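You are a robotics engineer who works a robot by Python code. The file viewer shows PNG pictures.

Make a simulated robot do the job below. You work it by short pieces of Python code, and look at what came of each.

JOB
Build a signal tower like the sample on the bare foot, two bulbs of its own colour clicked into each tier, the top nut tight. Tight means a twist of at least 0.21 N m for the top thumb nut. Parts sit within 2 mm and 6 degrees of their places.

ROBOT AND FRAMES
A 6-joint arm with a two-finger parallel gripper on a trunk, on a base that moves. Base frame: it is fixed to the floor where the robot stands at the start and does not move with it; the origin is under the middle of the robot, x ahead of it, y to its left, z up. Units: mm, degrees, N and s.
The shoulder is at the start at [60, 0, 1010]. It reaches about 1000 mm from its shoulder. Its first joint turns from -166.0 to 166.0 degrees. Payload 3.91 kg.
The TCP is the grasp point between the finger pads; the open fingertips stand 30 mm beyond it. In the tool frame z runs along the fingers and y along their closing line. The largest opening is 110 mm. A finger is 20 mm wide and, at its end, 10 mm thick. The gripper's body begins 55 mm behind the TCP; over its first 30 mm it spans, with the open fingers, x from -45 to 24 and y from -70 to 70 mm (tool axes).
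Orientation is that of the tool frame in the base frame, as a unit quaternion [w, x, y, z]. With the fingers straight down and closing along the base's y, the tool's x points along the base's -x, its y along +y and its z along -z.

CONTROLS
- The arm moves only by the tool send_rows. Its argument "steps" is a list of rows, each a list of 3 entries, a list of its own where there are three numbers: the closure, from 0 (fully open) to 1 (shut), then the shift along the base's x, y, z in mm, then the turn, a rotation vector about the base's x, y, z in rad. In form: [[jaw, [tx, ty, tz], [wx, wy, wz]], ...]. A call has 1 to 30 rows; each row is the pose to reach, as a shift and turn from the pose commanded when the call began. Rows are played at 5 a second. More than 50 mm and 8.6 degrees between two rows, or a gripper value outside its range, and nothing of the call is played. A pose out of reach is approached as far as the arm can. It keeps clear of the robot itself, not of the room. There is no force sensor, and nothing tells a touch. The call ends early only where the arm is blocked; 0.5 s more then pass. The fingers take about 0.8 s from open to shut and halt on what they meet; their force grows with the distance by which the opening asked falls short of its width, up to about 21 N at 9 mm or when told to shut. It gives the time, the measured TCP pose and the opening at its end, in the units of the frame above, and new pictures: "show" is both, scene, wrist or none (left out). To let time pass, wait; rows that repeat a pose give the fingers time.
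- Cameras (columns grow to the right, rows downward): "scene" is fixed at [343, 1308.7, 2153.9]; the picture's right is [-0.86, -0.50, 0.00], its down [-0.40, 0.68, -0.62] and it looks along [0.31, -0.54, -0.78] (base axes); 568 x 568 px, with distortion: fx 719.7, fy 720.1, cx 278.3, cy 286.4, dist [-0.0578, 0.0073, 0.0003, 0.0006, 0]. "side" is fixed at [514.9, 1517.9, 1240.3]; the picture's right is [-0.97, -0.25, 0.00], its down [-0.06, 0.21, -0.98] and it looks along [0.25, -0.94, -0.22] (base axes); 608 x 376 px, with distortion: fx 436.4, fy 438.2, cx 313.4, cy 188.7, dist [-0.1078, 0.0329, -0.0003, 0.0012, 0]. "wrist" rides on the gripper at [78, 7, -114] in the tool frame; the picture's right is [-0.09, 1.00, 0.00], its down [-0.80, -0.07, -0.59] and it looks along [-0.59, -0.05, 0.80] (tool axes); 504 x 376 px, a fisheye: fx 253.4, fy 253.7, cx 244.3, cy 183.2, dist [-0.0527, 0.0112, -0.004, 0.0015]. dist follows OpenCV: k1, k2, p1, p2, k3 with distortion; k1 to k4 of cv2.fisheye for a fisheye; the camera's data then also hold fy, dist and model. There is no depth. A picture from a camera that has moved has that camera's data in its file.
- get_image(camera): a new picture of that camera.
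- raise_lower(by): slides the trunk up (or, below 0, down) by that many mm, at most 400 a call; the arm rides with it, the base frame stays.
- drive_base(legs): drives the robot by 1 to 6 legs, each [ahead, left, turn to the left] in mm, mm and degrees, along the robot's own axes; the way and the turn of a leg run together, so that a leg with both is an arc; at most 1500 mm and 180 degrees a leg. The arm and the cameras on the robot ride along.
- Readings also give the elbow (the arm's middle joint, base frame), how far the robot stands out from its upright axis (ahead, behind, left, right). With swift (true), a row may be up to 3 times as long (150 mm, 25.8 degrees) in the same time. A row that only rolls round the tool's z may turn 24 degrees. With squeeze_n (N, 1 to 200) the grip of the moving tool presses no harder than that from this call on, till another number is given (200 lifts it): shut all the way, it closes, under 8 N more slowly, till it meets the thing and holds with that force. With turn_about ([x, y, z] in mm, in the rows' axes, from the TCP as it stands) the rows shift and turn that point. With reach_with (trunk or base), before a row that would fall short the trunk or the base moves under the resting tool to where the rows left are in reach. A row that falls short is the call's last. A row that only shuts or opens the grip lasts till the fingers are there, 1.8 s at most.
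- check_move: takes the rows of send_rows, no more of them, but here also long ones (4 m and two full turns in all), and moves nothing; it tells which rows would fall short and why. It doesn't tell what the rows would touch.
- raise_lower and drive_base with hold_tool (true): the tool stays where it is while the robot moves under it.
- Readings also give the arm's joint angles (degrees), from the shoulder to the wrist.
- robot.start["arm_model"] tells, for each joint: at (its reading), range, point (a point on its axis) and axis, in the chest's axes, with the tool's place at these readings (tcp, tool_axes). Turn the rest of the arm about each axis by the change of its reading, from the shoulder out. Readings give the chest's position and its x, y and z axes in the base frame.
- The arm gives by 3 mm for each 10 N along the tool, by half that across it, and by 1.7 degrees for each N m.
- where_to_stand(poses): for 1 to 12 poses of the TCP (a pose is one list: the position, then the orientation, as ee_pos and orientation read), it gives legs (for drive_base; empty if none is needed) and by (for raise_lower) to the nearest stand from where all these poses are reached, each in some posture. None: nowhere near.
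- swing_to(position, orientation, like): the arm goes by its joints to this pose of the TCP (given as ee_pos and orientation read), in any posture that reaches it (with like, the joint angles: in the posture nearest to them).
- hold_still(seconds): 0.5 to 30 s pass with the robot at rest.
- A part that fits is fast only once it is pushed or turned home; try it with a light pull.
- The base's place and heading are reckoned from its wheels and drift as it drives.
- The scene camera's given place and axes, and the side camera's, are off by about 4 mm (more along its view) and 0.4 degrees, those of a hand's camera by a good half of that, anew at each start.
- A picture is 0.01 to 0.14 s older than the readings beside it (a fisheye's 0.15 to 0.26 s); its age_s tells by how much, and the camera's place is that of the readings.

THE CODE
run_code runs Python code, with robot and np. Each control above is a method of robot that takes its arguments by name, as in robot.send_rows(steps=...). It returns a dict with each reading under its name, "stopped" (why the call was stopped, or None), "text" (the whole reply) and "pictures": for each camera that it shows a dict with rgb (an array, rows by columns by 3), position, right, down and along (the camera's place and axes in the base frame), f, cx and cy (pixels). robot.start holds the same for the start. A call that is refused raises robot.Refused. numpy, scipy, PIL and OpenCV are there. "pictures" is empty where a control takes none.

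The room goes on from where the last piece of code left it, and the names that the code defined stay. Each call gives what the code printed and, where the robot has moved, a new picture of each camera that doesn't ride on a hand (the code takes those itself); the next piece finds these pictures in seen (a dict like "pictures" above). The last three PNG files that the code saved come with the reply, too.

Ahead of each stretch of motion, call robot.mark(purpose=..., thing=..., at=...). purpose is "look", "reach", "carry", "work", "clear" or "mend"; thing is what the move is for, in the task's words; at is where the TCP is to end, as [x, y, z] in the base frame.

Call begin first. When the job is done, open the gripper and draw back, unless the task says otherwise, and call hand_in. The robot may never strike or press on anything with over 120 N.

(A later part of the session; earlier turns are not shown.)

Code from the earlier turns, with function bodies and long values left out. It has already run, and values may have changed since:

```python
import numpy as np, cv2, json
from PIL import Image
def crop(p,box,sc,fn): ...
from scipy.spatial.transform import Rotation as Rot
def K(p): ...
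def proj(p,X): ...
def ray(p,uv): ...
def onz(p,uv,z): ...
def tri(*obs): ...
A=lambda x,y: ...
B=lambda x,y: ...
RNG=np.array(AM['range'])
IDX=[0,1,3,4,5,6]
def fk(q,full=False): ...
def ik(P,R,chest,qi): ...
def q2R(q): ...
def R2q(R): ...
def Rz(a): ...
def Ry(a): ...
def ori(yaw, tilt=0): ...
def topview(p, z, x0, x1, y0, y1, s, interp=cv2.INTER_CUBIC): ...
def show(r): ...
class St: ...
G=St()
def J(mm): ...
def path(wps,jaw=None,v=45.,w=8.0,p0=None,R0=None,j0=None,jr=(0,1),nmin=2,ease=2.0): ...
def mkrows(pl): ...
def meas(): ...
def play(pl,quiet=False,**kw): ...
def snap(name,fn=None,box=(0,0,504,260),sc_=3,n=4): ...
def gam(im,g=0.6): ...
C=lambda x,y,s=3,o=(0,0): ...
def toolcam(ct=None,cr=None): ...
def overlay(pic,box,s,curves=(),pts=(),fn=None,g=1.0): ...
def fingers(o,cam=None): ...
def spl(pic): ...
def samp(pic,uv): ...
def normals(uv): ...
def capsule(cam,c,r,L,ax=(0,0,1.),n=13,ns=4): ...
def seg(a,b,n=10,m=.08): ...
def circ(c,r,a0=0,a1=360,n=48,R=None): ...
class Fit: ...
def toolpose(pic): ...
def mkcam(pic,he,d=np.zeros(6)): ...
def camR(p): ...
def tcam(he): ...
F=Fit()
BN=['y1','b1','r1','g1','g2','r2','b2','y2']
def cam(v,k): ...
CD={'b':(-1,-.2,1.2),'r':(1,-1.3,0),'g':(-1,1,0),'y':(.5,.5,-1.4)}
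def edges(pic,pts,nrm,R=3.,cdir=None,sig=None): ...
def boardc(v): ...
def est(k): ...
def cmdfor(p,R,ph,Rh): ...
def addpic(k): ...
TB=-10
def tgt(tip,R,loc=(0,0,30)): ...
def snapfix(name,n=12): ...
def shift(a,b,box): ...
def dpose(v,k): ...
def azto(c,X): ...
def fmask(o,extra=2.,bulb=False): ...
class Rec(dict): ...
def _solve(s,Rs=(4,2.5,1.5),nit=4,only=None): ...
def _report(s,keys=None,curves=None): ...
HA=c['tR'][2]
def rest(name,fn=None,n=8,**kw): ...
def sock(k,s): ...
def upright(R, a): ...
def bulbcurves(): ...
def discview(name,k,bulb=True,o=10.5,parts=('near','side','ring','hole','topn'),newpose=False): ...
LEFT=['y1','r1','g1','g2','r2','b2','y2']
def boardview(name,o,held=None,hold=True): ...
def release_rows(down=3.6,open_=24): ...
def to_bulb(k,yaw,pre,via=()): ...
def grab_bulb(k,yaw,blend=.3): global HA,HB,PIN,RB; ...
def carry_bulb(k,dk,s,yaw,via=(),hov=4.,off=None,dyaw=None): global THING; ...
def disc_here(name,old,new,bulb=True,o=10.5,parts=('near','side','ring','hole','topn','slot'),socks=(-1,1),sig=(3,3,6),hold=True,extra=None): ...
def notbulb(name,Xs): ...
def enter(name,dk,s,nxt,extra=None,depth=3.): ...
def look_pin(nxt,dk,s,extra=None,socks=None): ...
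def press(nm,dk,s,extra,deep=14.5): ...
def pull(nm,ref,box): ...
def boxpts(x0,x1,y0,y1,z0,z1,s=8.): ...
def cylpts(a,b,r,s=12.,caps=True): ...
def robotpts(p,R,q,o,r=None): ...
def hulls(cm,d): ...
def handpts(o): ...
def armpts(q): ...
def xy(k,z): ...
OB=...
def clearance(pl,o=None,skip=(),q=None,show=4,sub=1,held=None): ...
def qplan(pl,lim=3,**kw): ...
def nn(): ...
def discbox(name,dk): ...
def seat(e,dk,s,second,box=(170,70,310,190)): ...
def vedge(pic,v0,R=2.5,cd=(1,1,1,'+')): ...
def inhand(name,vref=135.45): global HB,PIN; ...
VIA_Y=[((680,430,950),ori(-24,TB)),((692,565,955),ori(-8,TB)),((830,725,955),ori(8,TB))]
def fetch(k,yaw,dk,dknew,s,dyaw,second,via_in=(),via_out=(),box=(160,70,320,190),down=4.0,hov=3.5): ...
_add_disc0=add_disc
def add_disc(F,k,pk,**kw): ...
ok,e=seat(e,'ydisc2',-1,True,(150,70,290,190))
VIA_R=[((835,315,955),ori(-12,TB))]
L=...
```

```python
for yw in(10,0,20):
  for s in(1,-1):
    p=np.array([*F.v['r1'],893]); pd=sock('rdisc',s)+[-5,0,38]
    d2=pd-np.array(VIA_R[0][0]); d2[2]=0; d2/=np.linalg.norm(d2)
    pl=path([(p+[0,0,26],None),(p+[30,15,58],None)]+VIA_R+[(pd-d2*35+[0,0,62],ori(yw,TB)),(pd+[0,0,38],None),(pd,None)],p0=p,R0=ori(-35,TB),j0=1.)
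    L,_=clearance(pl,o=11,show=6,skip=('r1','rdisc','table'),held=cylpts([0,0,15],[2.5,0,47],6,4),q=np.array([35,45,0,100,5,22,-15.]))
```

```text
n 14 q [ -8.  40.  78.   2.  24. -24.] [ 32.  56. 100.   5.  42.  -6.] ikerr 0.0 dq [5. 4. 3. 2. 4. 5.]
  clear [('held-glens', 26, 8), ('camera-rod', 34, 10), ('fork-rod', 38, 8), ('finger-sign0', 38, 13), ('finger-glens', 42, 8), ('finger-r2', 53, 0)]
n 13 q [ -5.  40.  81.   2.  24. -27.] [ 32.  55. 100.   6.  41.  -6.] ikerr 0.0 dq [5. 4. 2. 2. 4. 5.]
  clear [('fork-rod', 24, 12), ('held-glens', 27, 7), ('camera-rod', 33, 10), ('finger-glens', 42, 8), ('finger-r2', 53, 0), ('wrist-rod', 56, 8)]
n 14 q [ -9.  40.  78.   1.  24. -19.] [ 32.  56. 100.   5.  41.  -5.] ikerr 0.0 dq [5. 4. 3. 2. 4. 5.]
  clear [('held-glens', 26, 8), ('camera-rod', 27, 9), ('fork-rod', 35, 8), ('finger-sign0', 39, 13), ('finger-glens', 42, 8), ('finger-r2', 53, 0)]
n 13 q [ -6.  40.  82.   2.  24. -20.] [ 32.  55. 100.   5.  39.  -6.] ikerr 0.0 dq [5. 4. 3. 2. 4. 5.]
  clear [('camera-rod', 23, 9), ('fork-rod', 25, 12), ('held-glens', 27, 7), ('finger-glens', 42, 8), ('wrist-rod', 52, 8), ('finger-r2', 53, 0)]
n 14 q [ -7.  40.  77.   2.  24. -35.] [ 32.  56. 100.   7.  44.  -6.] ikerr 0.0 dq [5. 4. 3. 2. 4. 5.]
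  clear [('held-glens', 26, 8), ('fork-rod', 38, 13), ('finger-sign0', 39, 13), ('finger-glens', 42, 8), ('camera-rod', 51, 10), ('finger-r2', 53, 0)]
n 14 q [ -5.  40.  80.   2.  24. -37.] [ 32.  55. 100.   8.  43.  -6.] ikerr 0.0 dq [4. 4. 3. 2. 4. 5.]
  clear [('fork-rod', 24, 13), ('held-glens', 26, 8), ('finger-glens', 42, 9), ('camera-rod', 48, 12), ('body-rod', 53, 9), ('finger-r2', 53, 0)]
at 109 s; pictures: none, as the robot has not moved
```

```python
OFFD=np.array([-.3,-.8,.3])
e=fetch('r2',-35,'rdisc','rdisc1',1,16,False,via_in=VIA_Y[::-1],via_out=VIA_R,box=(160,60,300,180),hov=5,down=3.8)
crop(G.pics[G.nm],(0,0,504,260),3,'b.png')
```

```text
n 18 q [-40.  27.  79. -16.  11. -11.] [ 30.  55. 133.   4.  38.  35.] ikerr 0.0 dq [9. 5. 8. 4. 4. 8.]
  clear [('finger-ydisc', -6, 0), ('finger-r2', 11, 17), ('finger-table', 32, 0), ('finger-cap', 46, 0)]
t 115.0 stop None pos [655.9 293.5 919.6] err [-0.4 -3.   1.3] rot [-0.14 -0.4   0.17] open 23.8 q [30.0, 38.9, 0.0, 112.8, 4.9, 17.9, -12.4] chest [352.4, 615.1, 1099.8]
r2h fit-cmd [ 0.62 -2.21  1.54] [-0.06 -0.3   0.11] d [ 0.89  0.82  0.12  0.01  0.07 -0.05] sd [0.14 0.11 0.15]
t 117.1 stop None pos [655.8 294.6 892.2] err [-0.2 -2.7  0.9] rot [ 0.04 -0.08  0.16] open 10.7 q [29.9, 43.5, 0.0, 112.6, 5.3, 14.3, -12.7] chest [352.4, 615.0, 1099.8]
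r2g fit-cmd [-0.01 -1.85  0.32] [ 0.11 -0.09  0.2 ] d [ 0.09  0.39  0.29 -0.01  0.01  0.01] sd [0.33 0.12 0.19]
in hand [-1.67  0.79 19.19] [-0.169  0.    -0.986]
n 17 q [ -8.  36.  77.   0.  14. -30.] [ 29.  55. 114.   6.  43.  -3.] ikerr 0.0 dq [4. 3. 5. 2. 6. 7.]
  clear [('finger-rdisc', -7, 16), ('finger-table', 23, 0), ('finger-glens', 42, 9), ('fork-rod', 43, 10)]
t 121.4 stop None pos [991.5 496.7 902.8] err [ 0.  -0.7 -0.4] rot [-0.06 -0.01  0.02] open 10.7 q [-7.4, 54.9, 0.0, 76.8, 5.7, 39.3, -25.6] chest [353.9, 617.1, 1100.3]
v19 fit-cmd [ 0.44 -0.33  0.16] d [-0.04 -0.04  0.31  0.01  0.03  0.  ] rdisc1 [986.36 487.47  44.97] [0.51 0.5  0.27]
collar 135.48 top 169.01 shift px -0.83 HB [-1.17  0.05 19.34]
pin - socket [-1.76794252 -0.66700465  4.63131179]
at 122 s; pictures: scene, side, a.png, b.png
```

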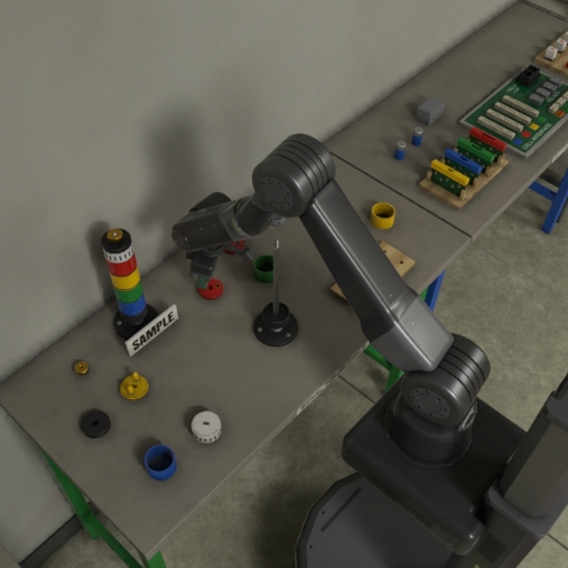

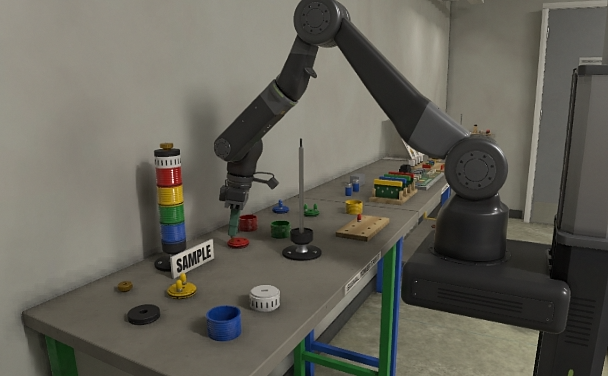

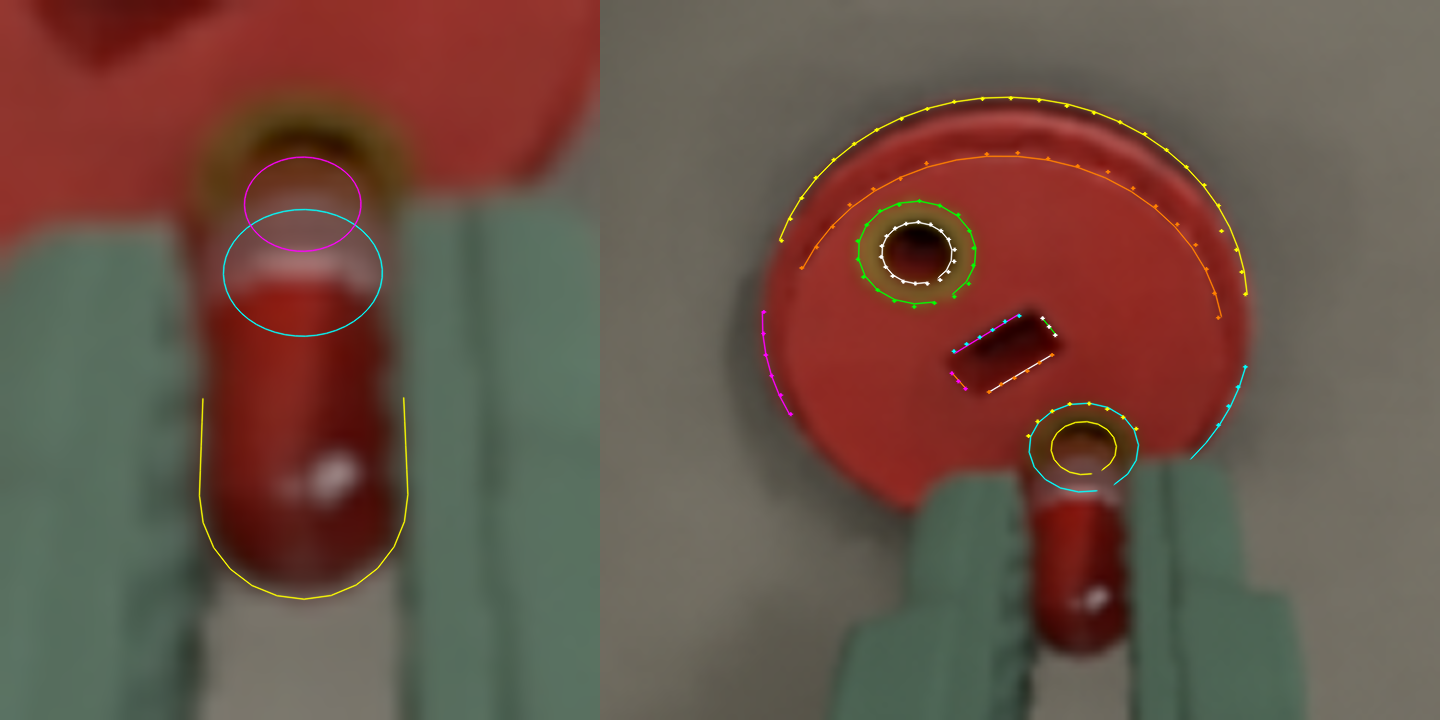

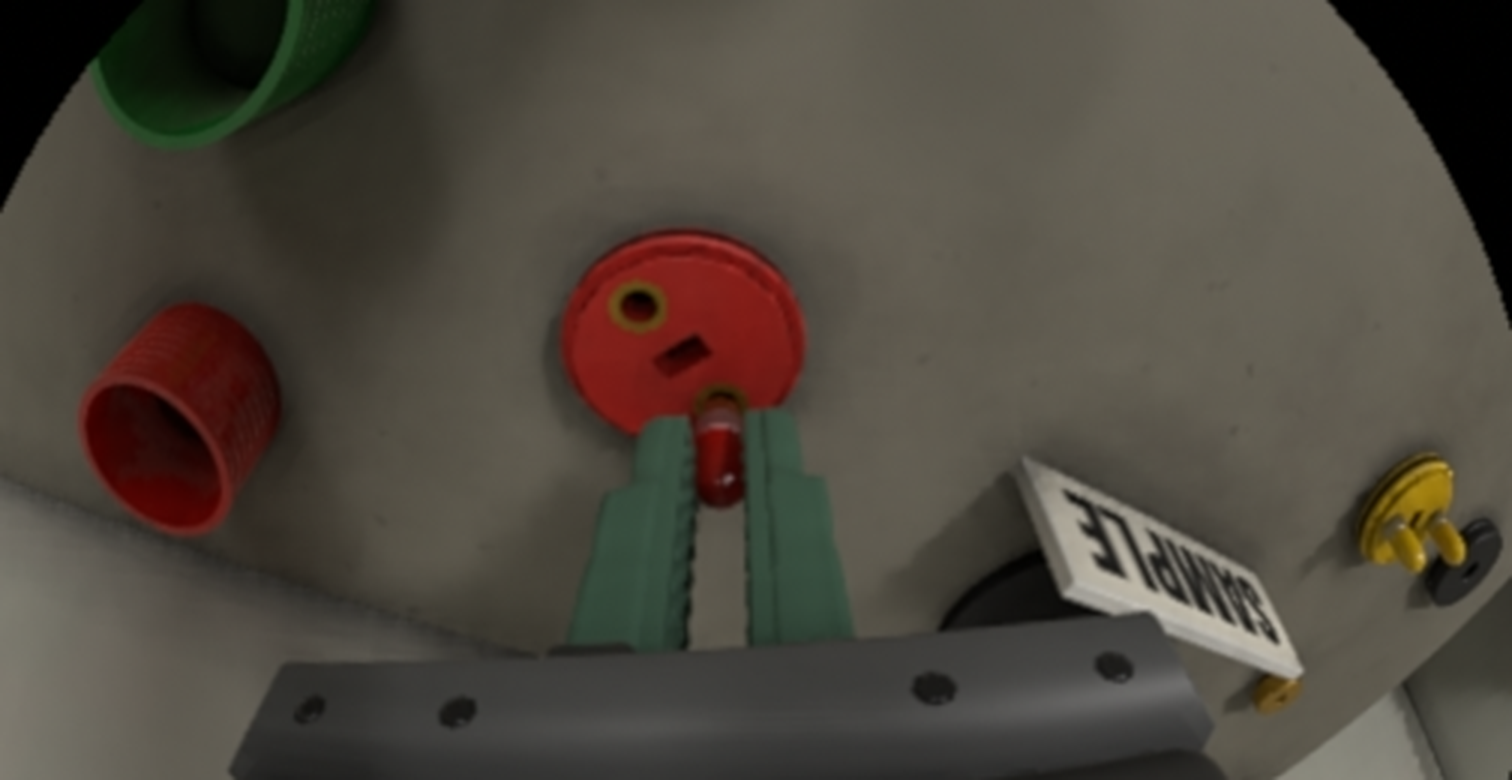

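```python
HB=np.array([-1.45,0.05,19.8]); PIN=HB-HA*26
ph,Rh=est(G.nm); e=ph+Rh@PIN-sock('rdisc1',1); print(e)
ok,e=seat(e,'rdisc1',1,False,(160,60,300,180))
```

```text
[-1.42801525 -0.56878901  4.220446  ]
t 122.8 stop None pos [993.2 496.7 901.6] err [ 0.3 -1.2  0.6] rot [-0.06 -0.01  0.02] open 10.7 q [-7.4, 55.1, 0.0, 76.7, 5.7, 39.2, -25.6] chest [353.9, 617.1, 1100.3]
v20 pin - socket [-0.78 -0.22  2.4 ] fit-cmd [-0.36 -0.55  0.56] read-cmd [ 0.38 -1.14  0.7 ] [353.9, 617.1, 1100.3]
t 124.1 stop None pos [994.6 496.2 896.8] err [ 0.9 -2.   1.7] rot [0.17 0.02 0.04] open 10.7 q [-7.4, 55.7, 0.0, 76.2, 5.8, 39.0, -25.7] chest [353.7, 617.2, 1100.3]
v21 pin - socket [ 0.08 -0.28 -1.88] fit-cmd [-0.35 -0.96  2.17] read-cmd [ 0.8  -2.17  1.6 ] [353.7, 617.2, 1100.3]
t 125.7 stop None pos [993.6 496.7 891.2] err [-0.1 -1.5  7.1] rot [ 0.   -0.48  0.04] open 10.7 q [-7.4, 56.5, 0.0, 76.2, 5.9, 38.0, -25.8] chest [351.6, 617.4, 1099.7]
v22 pin - socket [ 0.04 -0.27 -8.14] fit-cmd [-0.64 -0.84  6.89] read-cmd [-0.   -1.47  7.  ] [351.7, 617.4, 1099.5]
t 127.3 stop None pos [993.3 497.  894.5] err [-0.4 -1.2  0.4] rot [ 0.19 -0.09 -0.07] open 10.7 q [-7.4, 55.9, 0.0, 76.4, 5.8, 38.6, -25.7] chest [354.4, 616.5, 1100.1]
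disc shift px under pull [ 0.05 -0.4 ] rise 3.4
at 127 s; pictures: scene, side, a.png
```

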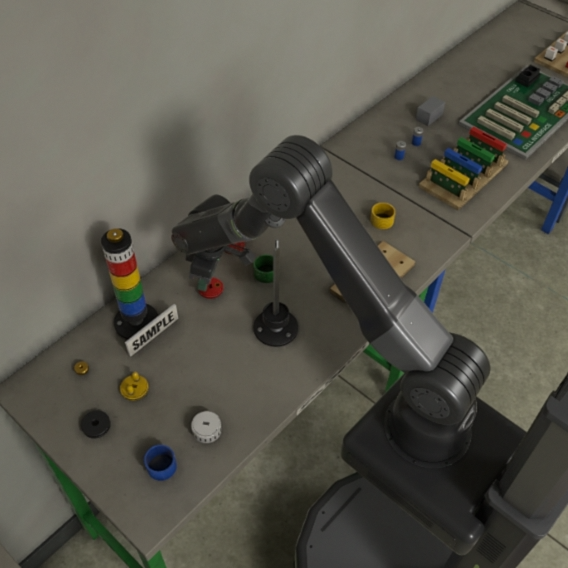

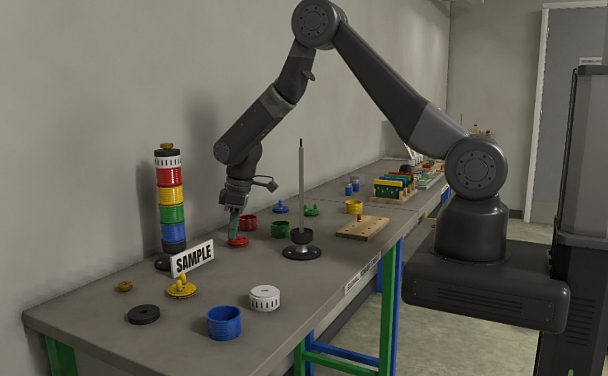

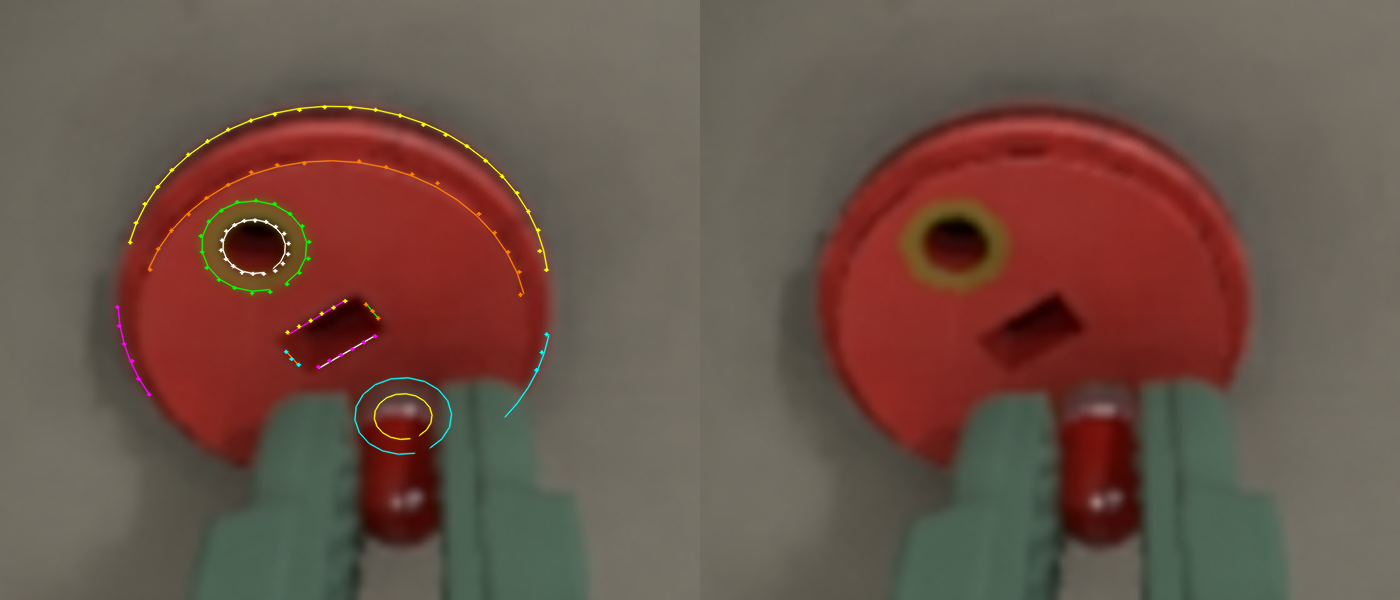

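```python
F.var('hr',[4.3],[.5])
def boardview(name,o,held=None,hold=True):
    pic=rest(name) if hold else (snap(name,n=8),addpic(name))[1]
    m=fmask(o,bulb=held is not None)
    for k in BN:
        if k in LEFT:
            if k!=held: F.curve(pic,lambda v,k=k:proj(cam(v,name),capsule(cam(v,name),[*v[k],v['bulb'][0]],v['bulb'][1],5)),sig=.4,name=k+name,mask=m,cdir=CD[k[0]],minst=6)
        else: F.curve(pic,lambda v,k=k:proj(cam(v,name),circ([*v[k],v['board'][3]],v['hr'][0],0,330,12)),sig=.6,name='hole'+name,mask=m,cdir=(-1,-1,-1,'+'),minst=8)
    for i in(0,1,3): F.curve(pic,lambda v,i=i:proj(cam(v,name),seg(boardc(v)[i],boardc(v)[(i+1)%4],16)),sig=.4,mask=m,name='board%d'%i+name,cdir=(1,.5,-.3))
    F.solve(Rs=(4,3,2,1.5),only=['d_'+name,'hr']); ph,Rh=est(name)
    print(name,'fit-cmd',(ph-G.p).round(2),Rot.from_matrix(Rh@G.R.T).as_rotvec(degrees=True).round(2),'d',F.v['d_'+name].round(2),'sd',F.sd['d_'+name][:3].round(2),F.v['hr']); return pic
OFFB=np.array([-.2,-.7,1.2]); OFFD=np.array([-.4,-.7,.4])
e=fetch('r1',-35,'rdisc1','rdisc2',-1,16,True,via_in=[((925,400,960),ori(8,TB))]+VIA_R,via_out=VIA_R,box=(180,80,320,200),down=3.6)
```

```text
n 13 q [ -8.  40.  77.   1.  25. -29.] [ 32.  55. 102.   6.  42.  -5.] ikerr 0.0 dq [5. 4. 3. 2. 3. 6.]
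  clear [('finger-rdisc', -7, 0), ('finger-r1', 11, 12), ('finger-table', 31, 0), ('finger-sign0', 35, 0)]
t 132.3 stop None pos [694.4 235.6 918.4] err [ 0.4 -2.1  0.1] rot [ 0.23 -0.04  0.06] open 23.7 q [32.3, 43.5, 0.0, 101.0, 4.3, 25.5, -13.7] chest [352.1, 615.6, 1099.7]
r1h fit-cmd [ 0.15 -1.07 -0.07] [ 0.06 -0.07  0.  ] d [-0.1   0.9   0.15 -0.18  0.02 -0.02] sd [0.12 0.11 0.1 ] [4.7875101]
t 134.4 stop None pos [695.5 236.9 892.4] err [ 1.7 -0.9  0.5] rot [ 0.02 -0.28 -0.04] open 10.5 q [32.1, 46.9, 0.0, 101.0, 4.8, 22.0, -14.1] chest [352.2, 615.5, 1099.7]
r1g fit-cmd [ 1.28 -1.19  1.07] [-0.12 -0.3  -0.17] d [-0.17  0.24  0.67 -0.12 -0.04 -0.13] sd [0.1  0.09 0.09] [4.82700518]
in hand [-0.27 -0.47 20.4 ] [-0.179 -0.    -0.984]
n 16 q [ -5.  40.  80.   1.  22. -33.] [ 32.  54. 102.   7.  41.  -6.] ikerr 0.0 dq [5. 3. 3. 2. 4. 6.]
  clear [('finger-rdisc', -7, 15), ('finger-table', 24, 0), ('fork-rod', 30, 15), ('camera-rod', 42, 12)]
t 138.6 stop None pos [970.7 473.1 905.4] err [-0.8 -2.4  2.4] rot [ 0.15 -0.01 -0.17] open 10.5 q [-4.6, 53.5, 0.0, 79.7, 7.2, 37.6, -29.4] chest [353.2, 616.8, 1100.4]
v24 fit-cmd [ 0.11 -2.14  2.08] d [-0.04  0.   -0.41 -0.    0.03  0.  ] rdisc2 [987.63 487.31  44.48] [0.54 0.51 0.47]
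collar 133.34 top 170.01 shift px -0.1 HB [-0.21  0.05 20.42]
pin - socket [-0.75009278 -1.22502268  5.14891177]
at 139 s; pictures: scene, side, a.png
```

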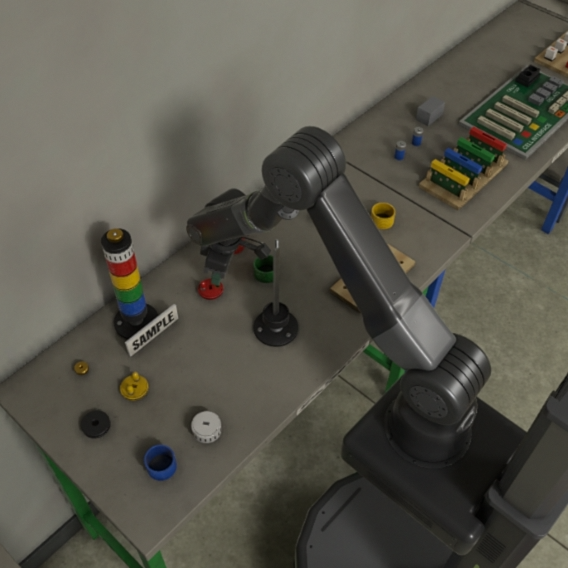

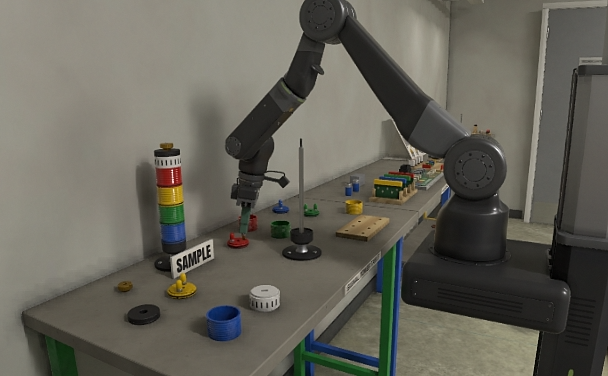

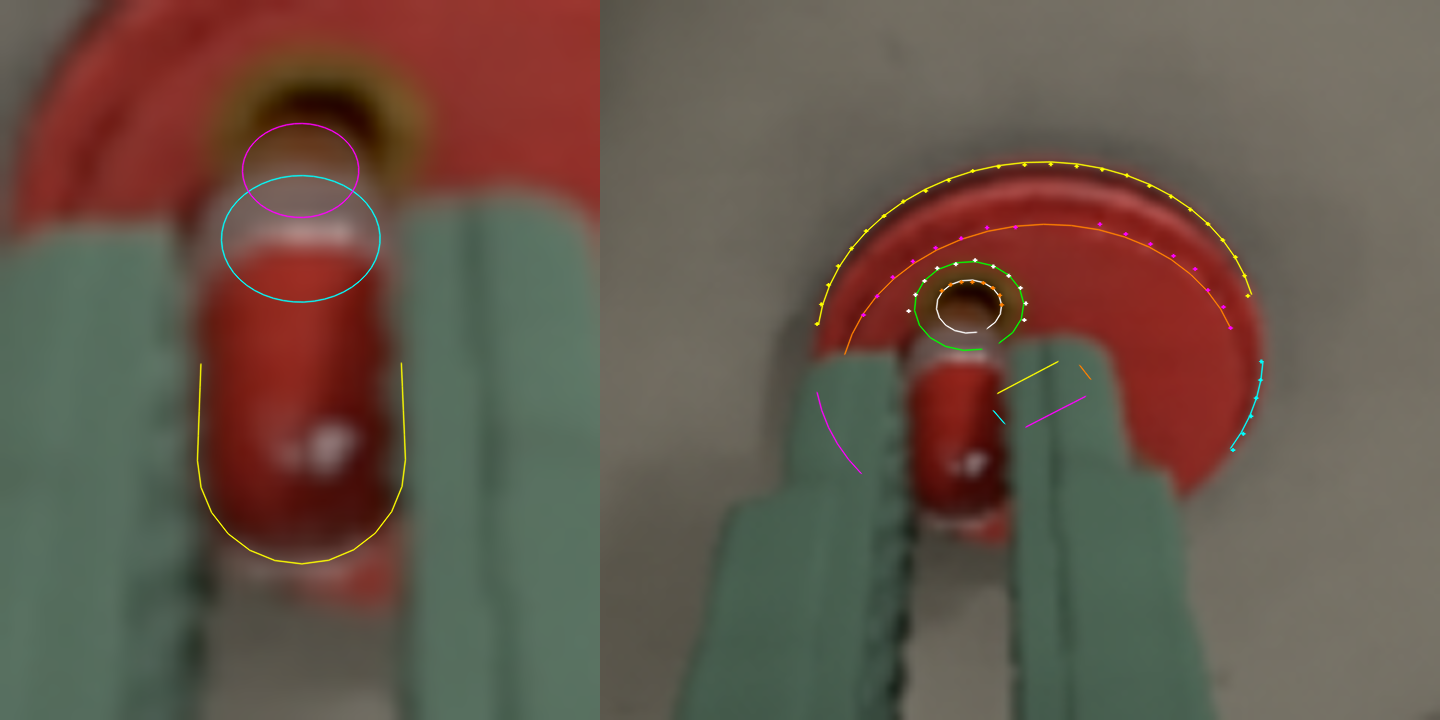

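```python
ok,e=seat(e,'rdisc2',-1,True,(180,80,320,200))
```

```text
t 139.8 stop None pos [971.9 474.3 901.4] err [-0.3 -2.4  1.5] rot [ 0.15 -0.01 -0.17] open 10.5 q [-4.8, 53.8, 0.0, 79.6, 7.1, 37.3, -29.2] chest [353.2, 616.8, 1100.4]
v25 pin - socket [-0.38 -0.19  1.16] fit-cmd [-0.28 -2.27  1.24] read-cmd [-0.31 -2.33  1.53] [353.2, 616.8, 1100.4]
t 141.2 stop None pos [971.8 475.4 898.3] err [-0.8 -1.5  3.1] rot [ 0.14 -0.01 -0.06] open 10.5 q [-4.8, 54.2, 0.0, 79.4, 7.3, 37.1, -29.4] chest [352.9, 617.0, 1100.4]
v26 pin - socket [-0.41 -0.1  -1.99] fit-cmd [-0.66 -2.44  2.75] read-cmd [-0.69 -1.63  3.  ] [352.9, 616.9, 1100.4]
t 142.7 stop None pos [972.  474.4 891.2] err [-0.6 -2.5  7. ] rot [ 0.15 -0.13 -0.06] open 10.5 q [-4.9, 55.0, 0.0, 79.3, 7.2, 36.4, -29.3] chest [351.7, 616.9, 1099.4]
v27 pin - socket [ 0.01  0.01 -8.05] fit-cmd [-0.39 -2.27  7.67] read-cmd [-0.59 -2.43  6.9 ] [351.8, 616.9, 1099.2]
t 144.5 stop None pos [972.8 474.1 896.5] err [ 0.2 -2.8  2.3] rot [ 0.15 -0.01 -0.17] open 10.5 q [-4.9, 54.4, 0.0, 79.5, 7.2, 36.8, -29.2] chest [353.4, 616.7, 1099.2]
disc shift px under pull [-0.16 -0.08] rise 5.4
at 145 s; pictures: scene, side, a.png
```

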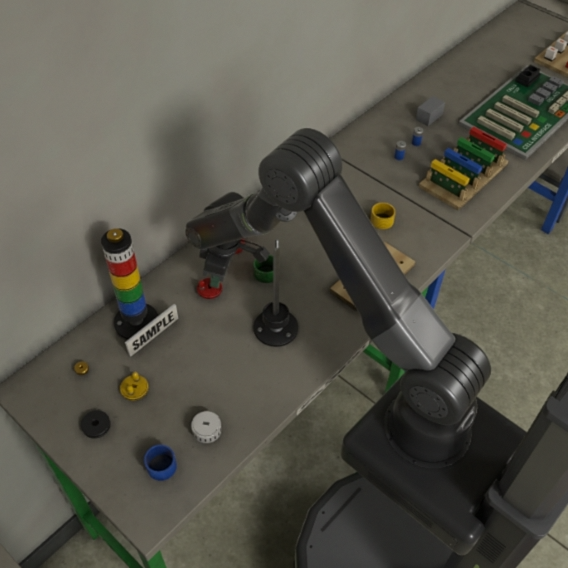

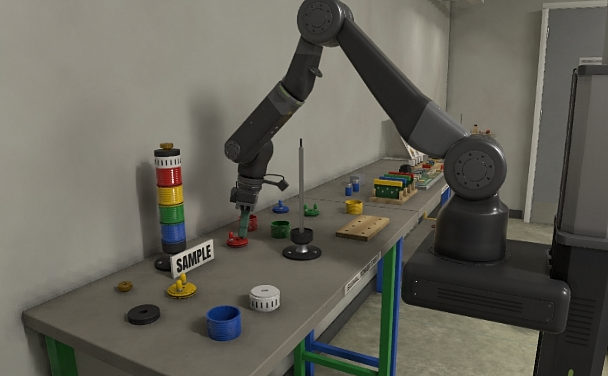

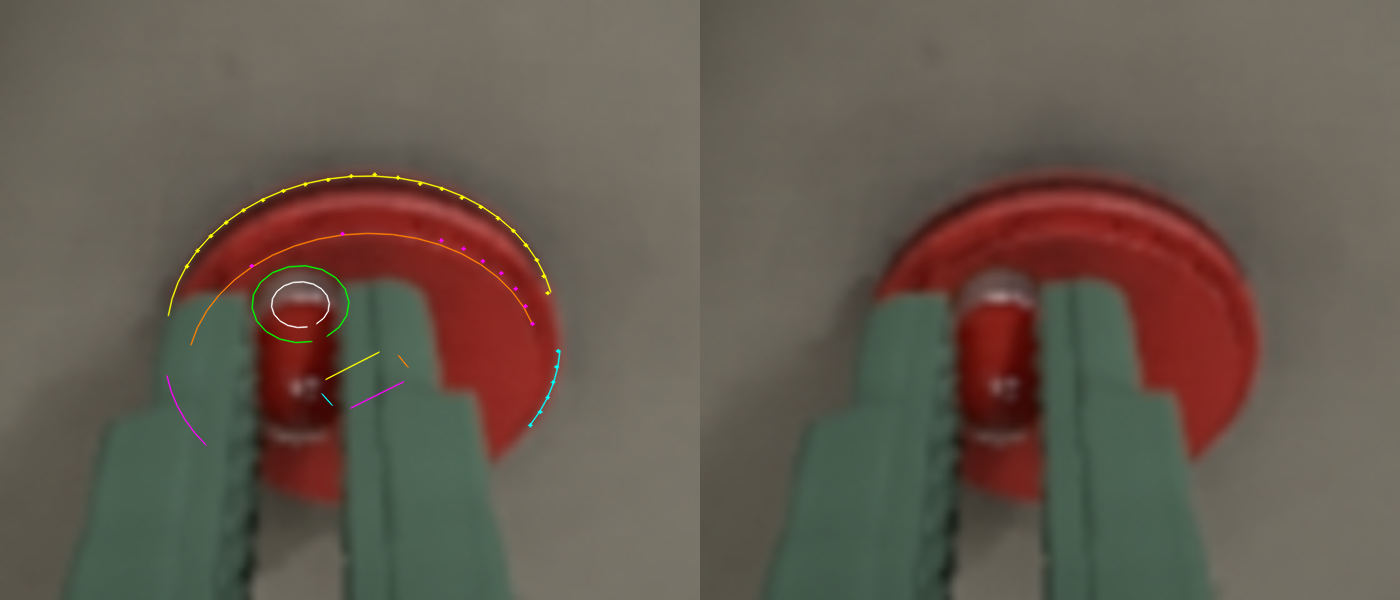

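```python
ims=[]
for k in('g2h','g2g','y1h','y1g','r2h','r2g'):
    c=cam(F.v,k); u=proj(c,[804,496,900])[0]; print(k,u.round(),c['position'].round())
    x0=int(np.clip(u[0]-70,0,384)); y0=int(np.clip(u[1]-65,0,230))
    ims.append(overlay(G.pics[k],(x0,y0,x0+120,y0+146),4,g=.55))
Image.fromarray(np.vstack([np.hstack(ims[:3]),np.hstack(ims[3:])])).save('a.png')
```

```text
g2h [462. 165.] [ 594.  409. 1019.]
g2g [476. 189.] [592. 409. 993.]
y1h [467. 136.] [ 636.  393. 1019.]
y1g [483. 158.] [635. 394. 994.]
r2h [493. 150.] [ 581.  359. 1019.]
r2g [507. 172.] [581. 359. 992.]
at 145 s; pictures: a.png
```

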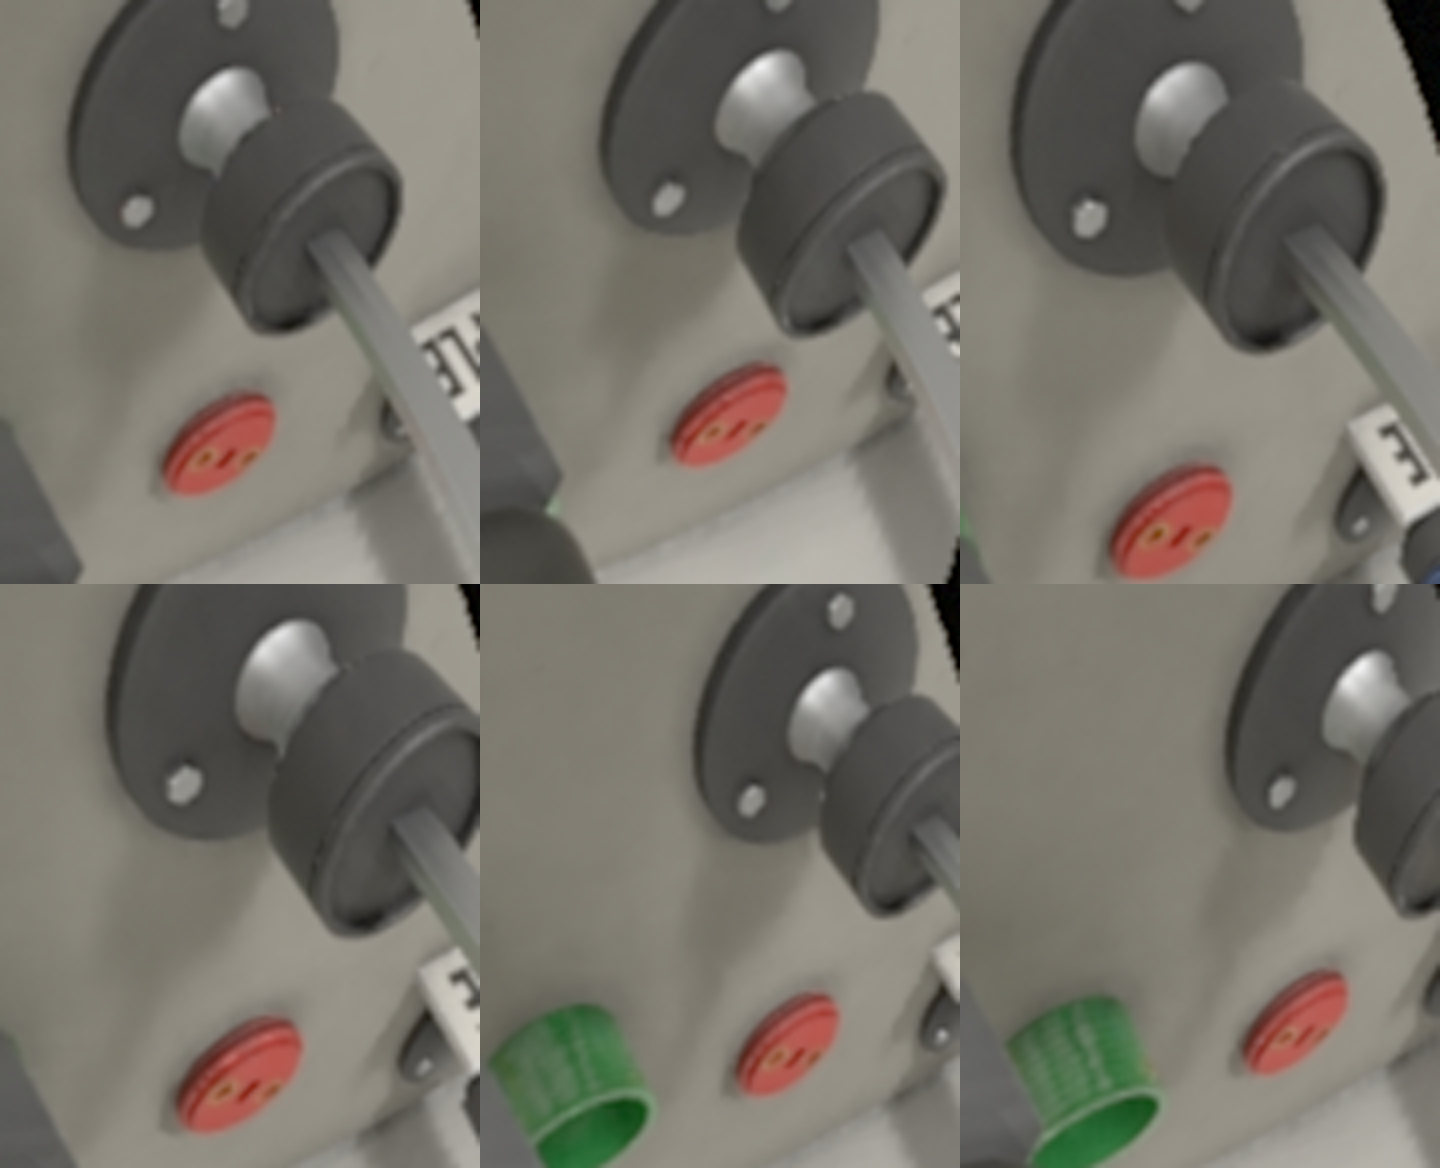

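```python
F.var('foot',[804,496.5],[10,10]); F.var('fgm',[48,847.5,841.5,28.8,901,878,25.6],[2,3,3,1,4,4,1])  # plate r, plate top, plate bottom, cup r, rim z, cup bottom z, cup inner r
F.var('rod',[77.5,5.7,2.7,1111,1133,2.6],[20,1,.7,4,4,.5])  # long-side azimuth, half long, half short, shoulder z, tip z, tip r
def rodcorners(v):
    r=v['rod']; return np.array([*v['foot'],0])+np.array([[r[1],r[2],0],[-r[1],r[2],0],[-r[1],-r[2],0],[r[1],-r[2],0]])@Rz(r[0]).T
def extremes(v,c):
    Cn=rodcorners(v); d=np.array([*v['foot'],0])-c['position']; d[2]=0; n=np.array([-d[1],d[0],0]); s=Cn@n
    return int(s.argmax()),int(s.argmin()),int((Cn@d).argmin())
def add_foot(pk,mask,parts=('plate','cup','rod'),zr=(905,1105),camf=None,pic=None,n=20):
    camf=camf or (lambda v:cam(v,pk)); pic=pic or G.pics[pk]; c=camf(F.v); az=azto(c,F.v['foot']); P=lambda v,z:[*v['foot'],z]; dk=(-1,-1,-1,'+')
    if 'plate' in parts:
        F.curve(pic,lambda v:proj(camf(v),circ(P(v,v['fgm'][2]),v['fgm'][0],az-75,az+75,24)),mask=mask,cdir=dk,name='foot plate '+pk)
        for s in(-1,1): F.curve(pic,lambda v,s=s:proj(camf(v),circ(P(v,v['fgm'][1]),v['fgm'][0],az+s*103-12,az+s*103+12,5)),mask=mask,cdir=dk,name='foot plateS '+pk)
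    if 'cup' in parts:
        F.curve(pic,lambda v:proj(camf(v),circ(P(v,v['fgm'][4]),v['fgm'][3],az+100,az+160,9)),mask=mask,cdir=dk,name='foot cupL '+pk,minst=8)
        F.curve(pic,lambda v:proj(camf(v),circ(P(v,v['fgm'][4]),v['fgm'][3],az+200,az+260,9)),mask=mask,cdir=dk,name='foot cupR '+pk,minst=8)
    if 'rod' in parts:
        for i in extremes(F.v,c)[:2]:
            F.curve(pic,lambda v,i=i:proj(camf(v),seg(rodcorners(v)[i]+[0,0,zr[0]],rodcorners(v)[i]+[0,0,zr[1]],n,0)),mask=mask,name='rod edge '+pk,minst=3,sig=.35)
VW=['g2h','g2g','y1h','y1g','r2h','b1a']
for pk in VW: add_foot(pk,fmask(G.pics[pk]['open']),zr=(903,975))
add_foot('rod1',fmask(60,extra=1),parts=('plate','rod'),zr=(905,1100))
F.solve(Rs=(4,3,2),only=['foot','fgm']); F.solve(Rs=(2,1.5,1.5),only=['foot','fgm','rod']+['d_'+k for k in VW]); F.report(['foot','fgm','rod'],curves='rod edge')
ims=[]
for k in VW[:5]+['rod1']:
    c=cam(F.v,k); u=proj(c,[804,496,900])[0]
    x0=int(np.clip(u[0]-70,0,384)); y0=int(np.clip(u[1]-65+(30 if k=='rod1' else 0),0,230))
    ims.append(F.draw(G.pics[k],(x0,y0,x0+120,y0+146),4,g=.55))
Image.fromarray(np.vstack([np.hstack(ims[:3]),np.hstack(ims[3:])])).save('a.png')
```

```text
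foot [803.03 500.44] +- [0.1  0.07]
fgm [ 49.36 847.   841.65  28.16 900.54 878.    25.6 ] +- [0.05 0.2  0.16 0.13 0.18 4.   1.  ]
rod [  80.37    5.93    2.88 1111.   1133.      2.6 ] +- [4.37 0.15 0.25 4.   4.   0.5 ]
   rod edge g2h 15 mean 0.01 rms 0.33
   rod edge g2h 20 mean -0.00 rms 0.41
   rod edge g2g 8 mean -0.10 rms 0.20
   rod edge g2g 12 mean 0.06 rms 0.43
   rod edge y1h 10 mean 0.04 rms 0.29
   rod edge y1h 14 mean 0.24 rms 0.62
   rod edge y1g 3 mean -0.15 rms 0.28
   rod edge y1g 7 mean -0.09 rms 0.14
   rod edge r2h 1 mean -0.04 rms 0.04
   rod edge r2h 4 mean -0.08 rms 0.12
   rod edge b1a 2 mean 0.05 rms 0.13
   rod edge rod1 14 mean 0.27 rms 0.80
   rod edge rod1 17 mean 0.09 rms 0.35
at 145 s; pictures: a.png
```

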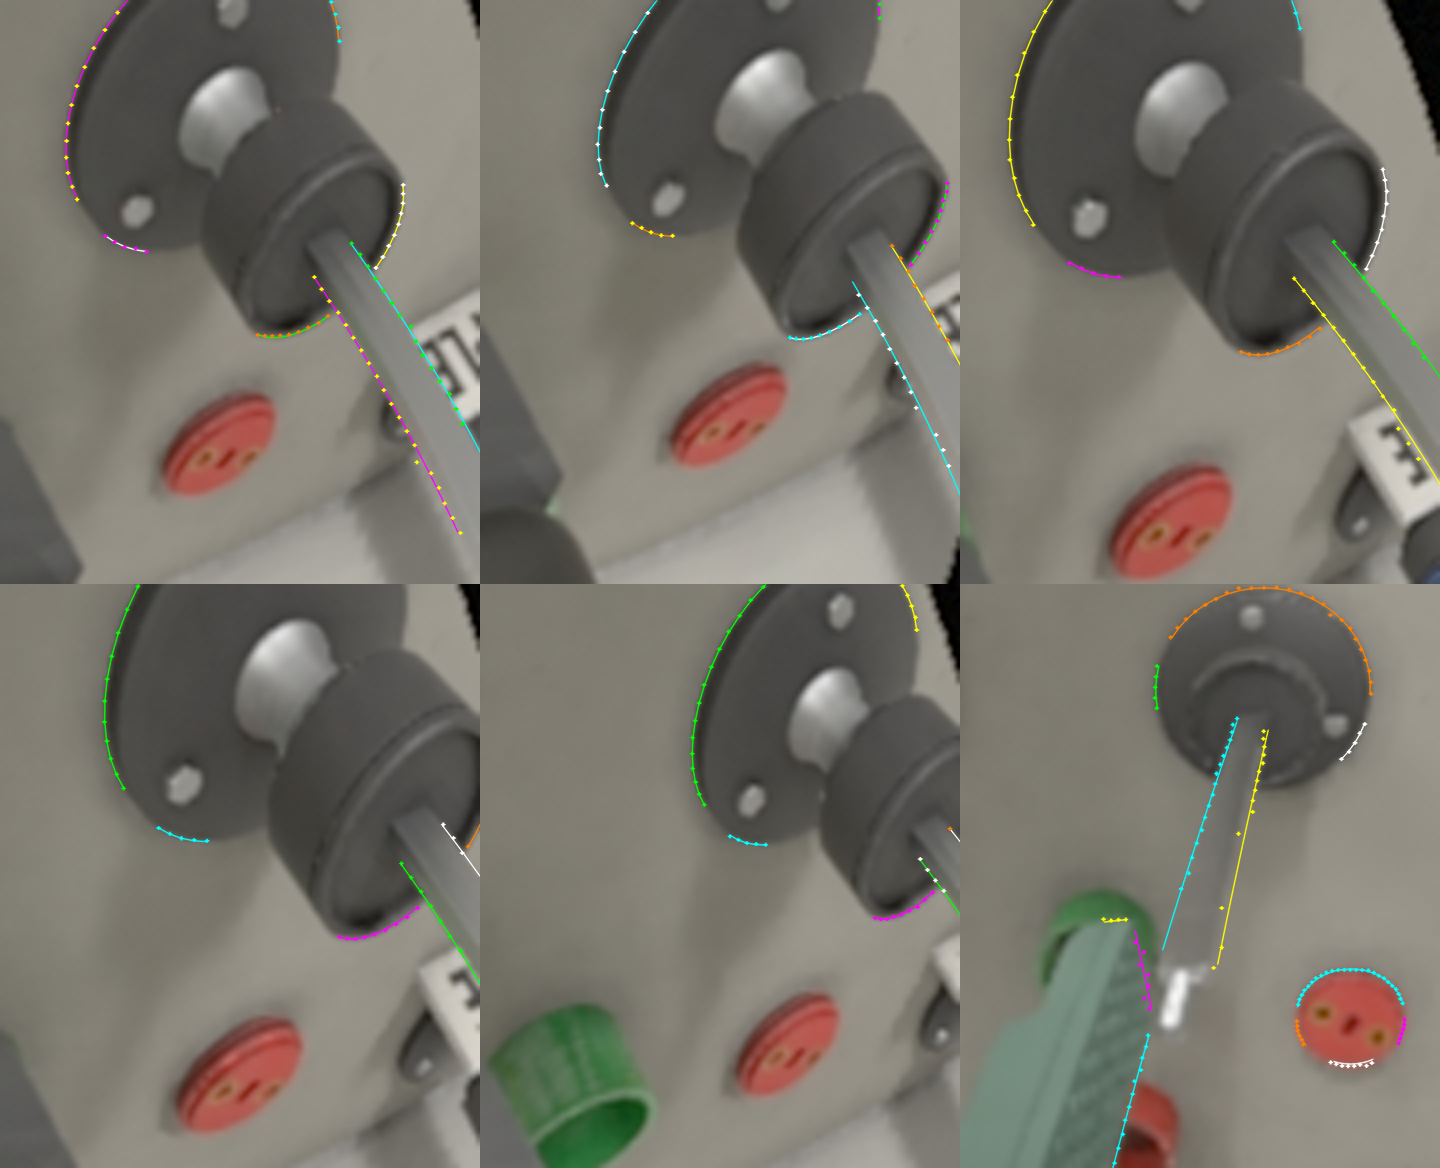

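```python
def blob(pic,uv,r=4):
    u0,v0=np.round(uv).astype(int); A_=pic['f32'][v0-r:v0+r+1,u0-r:u0+r+1].mean(2); A_=np.clip(A_-(A_.min()+A_.max())/2,0,None)
    yy,xx=np.mgrid[-r:r+1,-r:r+1]; return np.array([u0+(A_*xx).sum()/A_.sum(),v0+(A_*yy).sum()/A_.sum()])
for a in(52,172,292):
    X=np.array([*F.v['foot'],849.5])+Rz(a)@[37,0,0]; out=[]
    for k in('g2h','g2g','y1h','y1g','r2h','b1a','rod1'):
        if (a==52 and k!='rod1') or (a==292 and k=='rod1'): continue
        c=cam(F.v,k); u=proj(c,X)[0]
        for _ in range(3): u=blob(G.pics[k],u,6 if k!='rod1' else 4)
        Y=onz(c,u,849.5)[:2]-F.v['foot']; out.append((round(np.degrees(np.arctan2(Y[1],Y[0]))%360,1),round(np.hypot(*Y),1)))
    print(a,out)
OB['rod']=(*F.v['foot'],7,1135); OB['foot']=(*F.v['foot'],50,856); OB['footcup']=(*F.v['foot'],29,902)
TH=47
def side(beta,th=None): return ori(beta+180,TH if th is None else th)
def gpt(th=None,h=4.2):
    # tool point that lies h above the finger's lowest corner (x=-10,z=30), on the part's axis
    t=np.radians(TH if th is None else th); return np.array([-10+h*np.sin(t),0,30-h*np.cos(t)])
CP=np.array(G.r['chest position']); CA=np.array(G.r['chest axes']).T
def ik0(p,R):
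    # analytic seed on the J6>0 branch, then refine
    pl_=CA.T@(p-CP); Rl=CA.T@R; wr=pl_-Rl[:,2]*205; az=np.degrees(np.arctan2(wr[1],wr[0]-60))
    best=None
    for q5 in(-110,-50,0,50,110):
        for q7 in(-140,-50,50,140):
            q,e=ik(pl_,Rl,np.zeros(3),[-az,45,0,80,q5,60,q7])
            q[4]=(q[4]+180)%360-180; q[6]=(q[6]+180)%360-180; q[5]=(q[5]+180)%360-180
            if e<.1 and q[5]>0 and q[3]>-10: return q
    return None
def evalpose(X,beta,o,skip,th=None):
    R=side(beta,th); p=np.array(X)-R@gpt(th); q=ik0(p,R)
    if q is None: return None
    L,_=clearance([(J(o),p,R)],q=q,show=0,skip=set(skip)|{('finger','table')}); mg=min(np.min(q[IDX]-RNG[IDX,0]),np.min(RNG[IDX,1]-q[IDX]))
    return q,mg,L[0]
for beta in range(-165,181,15):
    s='%4d '%beta
    for z in(902,1140):
        r_=evalpose([*F.v['foot'],z],beta,58,('footcup',))
        s+=' | none' if r_ is None else ' | %s mg %3d %s %d'%(r_[0][IDX].round().astype(int),r_[1],'-'.join(r_[2][0]),r_[2][1][0])
    print(s)
```

```text
52 [(np.float64(47.8), np.float64(37.0))]
172 [(np.float64(164.9), np.float64(36.0)), (np.float64(163.0), np.float64(35.7)), (np.float64(164.6), np.float64(37.2)), (np.float64(163.5), np.float64(35.9)), (np.float64(163.5), np.float64(35.8)), (np.float64(164.4), np.float64(38.0)), (np.float64(167.7), np.float64(38.7))]
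292 [(np.float64(292.6), np.float64(37.3)), (np.float64(293.9), np.float64(37.4)), (np.float64(290.9), np.float64(36.6)), (np.float64(292.0), np.float64(36.6)), (np.float64(292.7), np.float64(36.1)), (np.float64(291.2), np.float64(36.0))]
-165  | [-13  59  80 -11  87  -9] mg  27 finger-rod 21 | [-13  38  73 -12 115 -15] mg   0 finger-rod 22
-150  | [-17  58  85 -19  82 -15] mg  33 finger-rod 22 | [-17  36  78 -19 109 -24] mg   5 finger-rod 22
-135  | [-21  56  91 -27  75 -19] mg  40 finger-rod 21 | [-21  33  84 -27 102 -33] mg  12 finger-rod 22
-120  | [-24  54  99 -37  67 -22] mg  47 finger-rod 21 | [-24  30  91 -33  94 -40] mg  20 finger-rod 22
-105  | [-26  52 107 -49  59 -21] mg  45 finger-rod 21 | [-27  25  98 -40  86 -47] mg  29 finger-rod 22
 -90  | [-26  50 115 -65  52 -18] mg  36 finger-rod 22 | [-29  21 106 -47  76 -53] mg  39 finger-rod 22
 -75  | [-23  49 123 -88  47 -11] mg  28 finger-rod 21 | [-29  16 113 -54  65 -59] mg  39 finger-rod 22
 -60  | [ -15   48  129 -115   46   -3] mg  22 finger-rod 21 | [-26  11 120 -61  53 -66] mg  32 finger-rod 22
 -45  | [  -5   48  133 -143   48    0] mg  19 finger-rod 21 | [-21   6 125 -69  39 -74] mg  27 finger-rod 22
 -30  | [   6   48  133 -169   48    0] mg  -5 finger-rod 22 | [-12   3 129 -76  22 -84] mg  23 finger-rod 22
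 -15  | [ 17  47 130 165  44   1] mg  -1 finger-rod 21 | [  -6    1  129  -63    7 -111] mg  22 finger-rod 22
   0  | [ 22  45 124 138  39   9] mg  26 finger-rod 22 | [ -3   0 116  23  19 151] mg  20 finger-rod 22
  15  | [ 24  44 117 111  38  24] mg  34 finger-rod 21 | [ 10   3 109  47  37 112] mg  42 finger-rod 22
  30  | [ 23  44 111  89  42  34] mg  40 finger-rod 22 | [ 16   8 104  52  53  94] mg  48 finger-rod 22
  45  | [ 22  46 105  73  49  39] mg  46 finger-rod 21 | [-154 -104  115  -85  133 -165] mg -19 finger-rod 22
  60  | [21 48 99 61 57 41] mg  52 finger-rod 21 | [19 18 92 48 77 73] mg  37 finger-rod 22
  75  | [18 50 93 51 65 40] mg  50 finger-rod 21 | [18 23 86 45 88 65] mg  27 finger-rod 22
  90  | [16 52 87 42 73 37] mg  42 finger-rod 22 | [15 28 80 40 97 58] mg  18 finger-rod 22
 105  | [12 55 82 35 80 32] mg  35 finger-rod 21 | [ 12  32  75  35 105  49] mg  10 finger-rod 22
 120  | [ 8 57 78 27 85 27] mg  29 finger-rod 21 | [  8  35  71  29 111  40] mg   3 finger-rod 22
 135  | [ 4 58 75 20 90 20] mg  25 finger-rod 21 | [  4  37  68  22 116  30] mg  -1 finger-rod 22
 150  | [ 0 59 74 13 92 13] mg  23 fork-rod 18 | [  0  39  66  14 119  19] mg  -4 finger-rod 22
 165  | [-5 60 74  5 92  5] mg  22 fork-rod 19 | [ -5  40  67   6 120   8] mg  -4 finger-rod 22
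 180  | [-9 60 76 -3 91 -2] mg  24 finger-rod 22 | [ -9  40  69  -3 118  -4] mg  -3 finger-rod 22
at 145 s; pictures: none, as the robot has not moved
```

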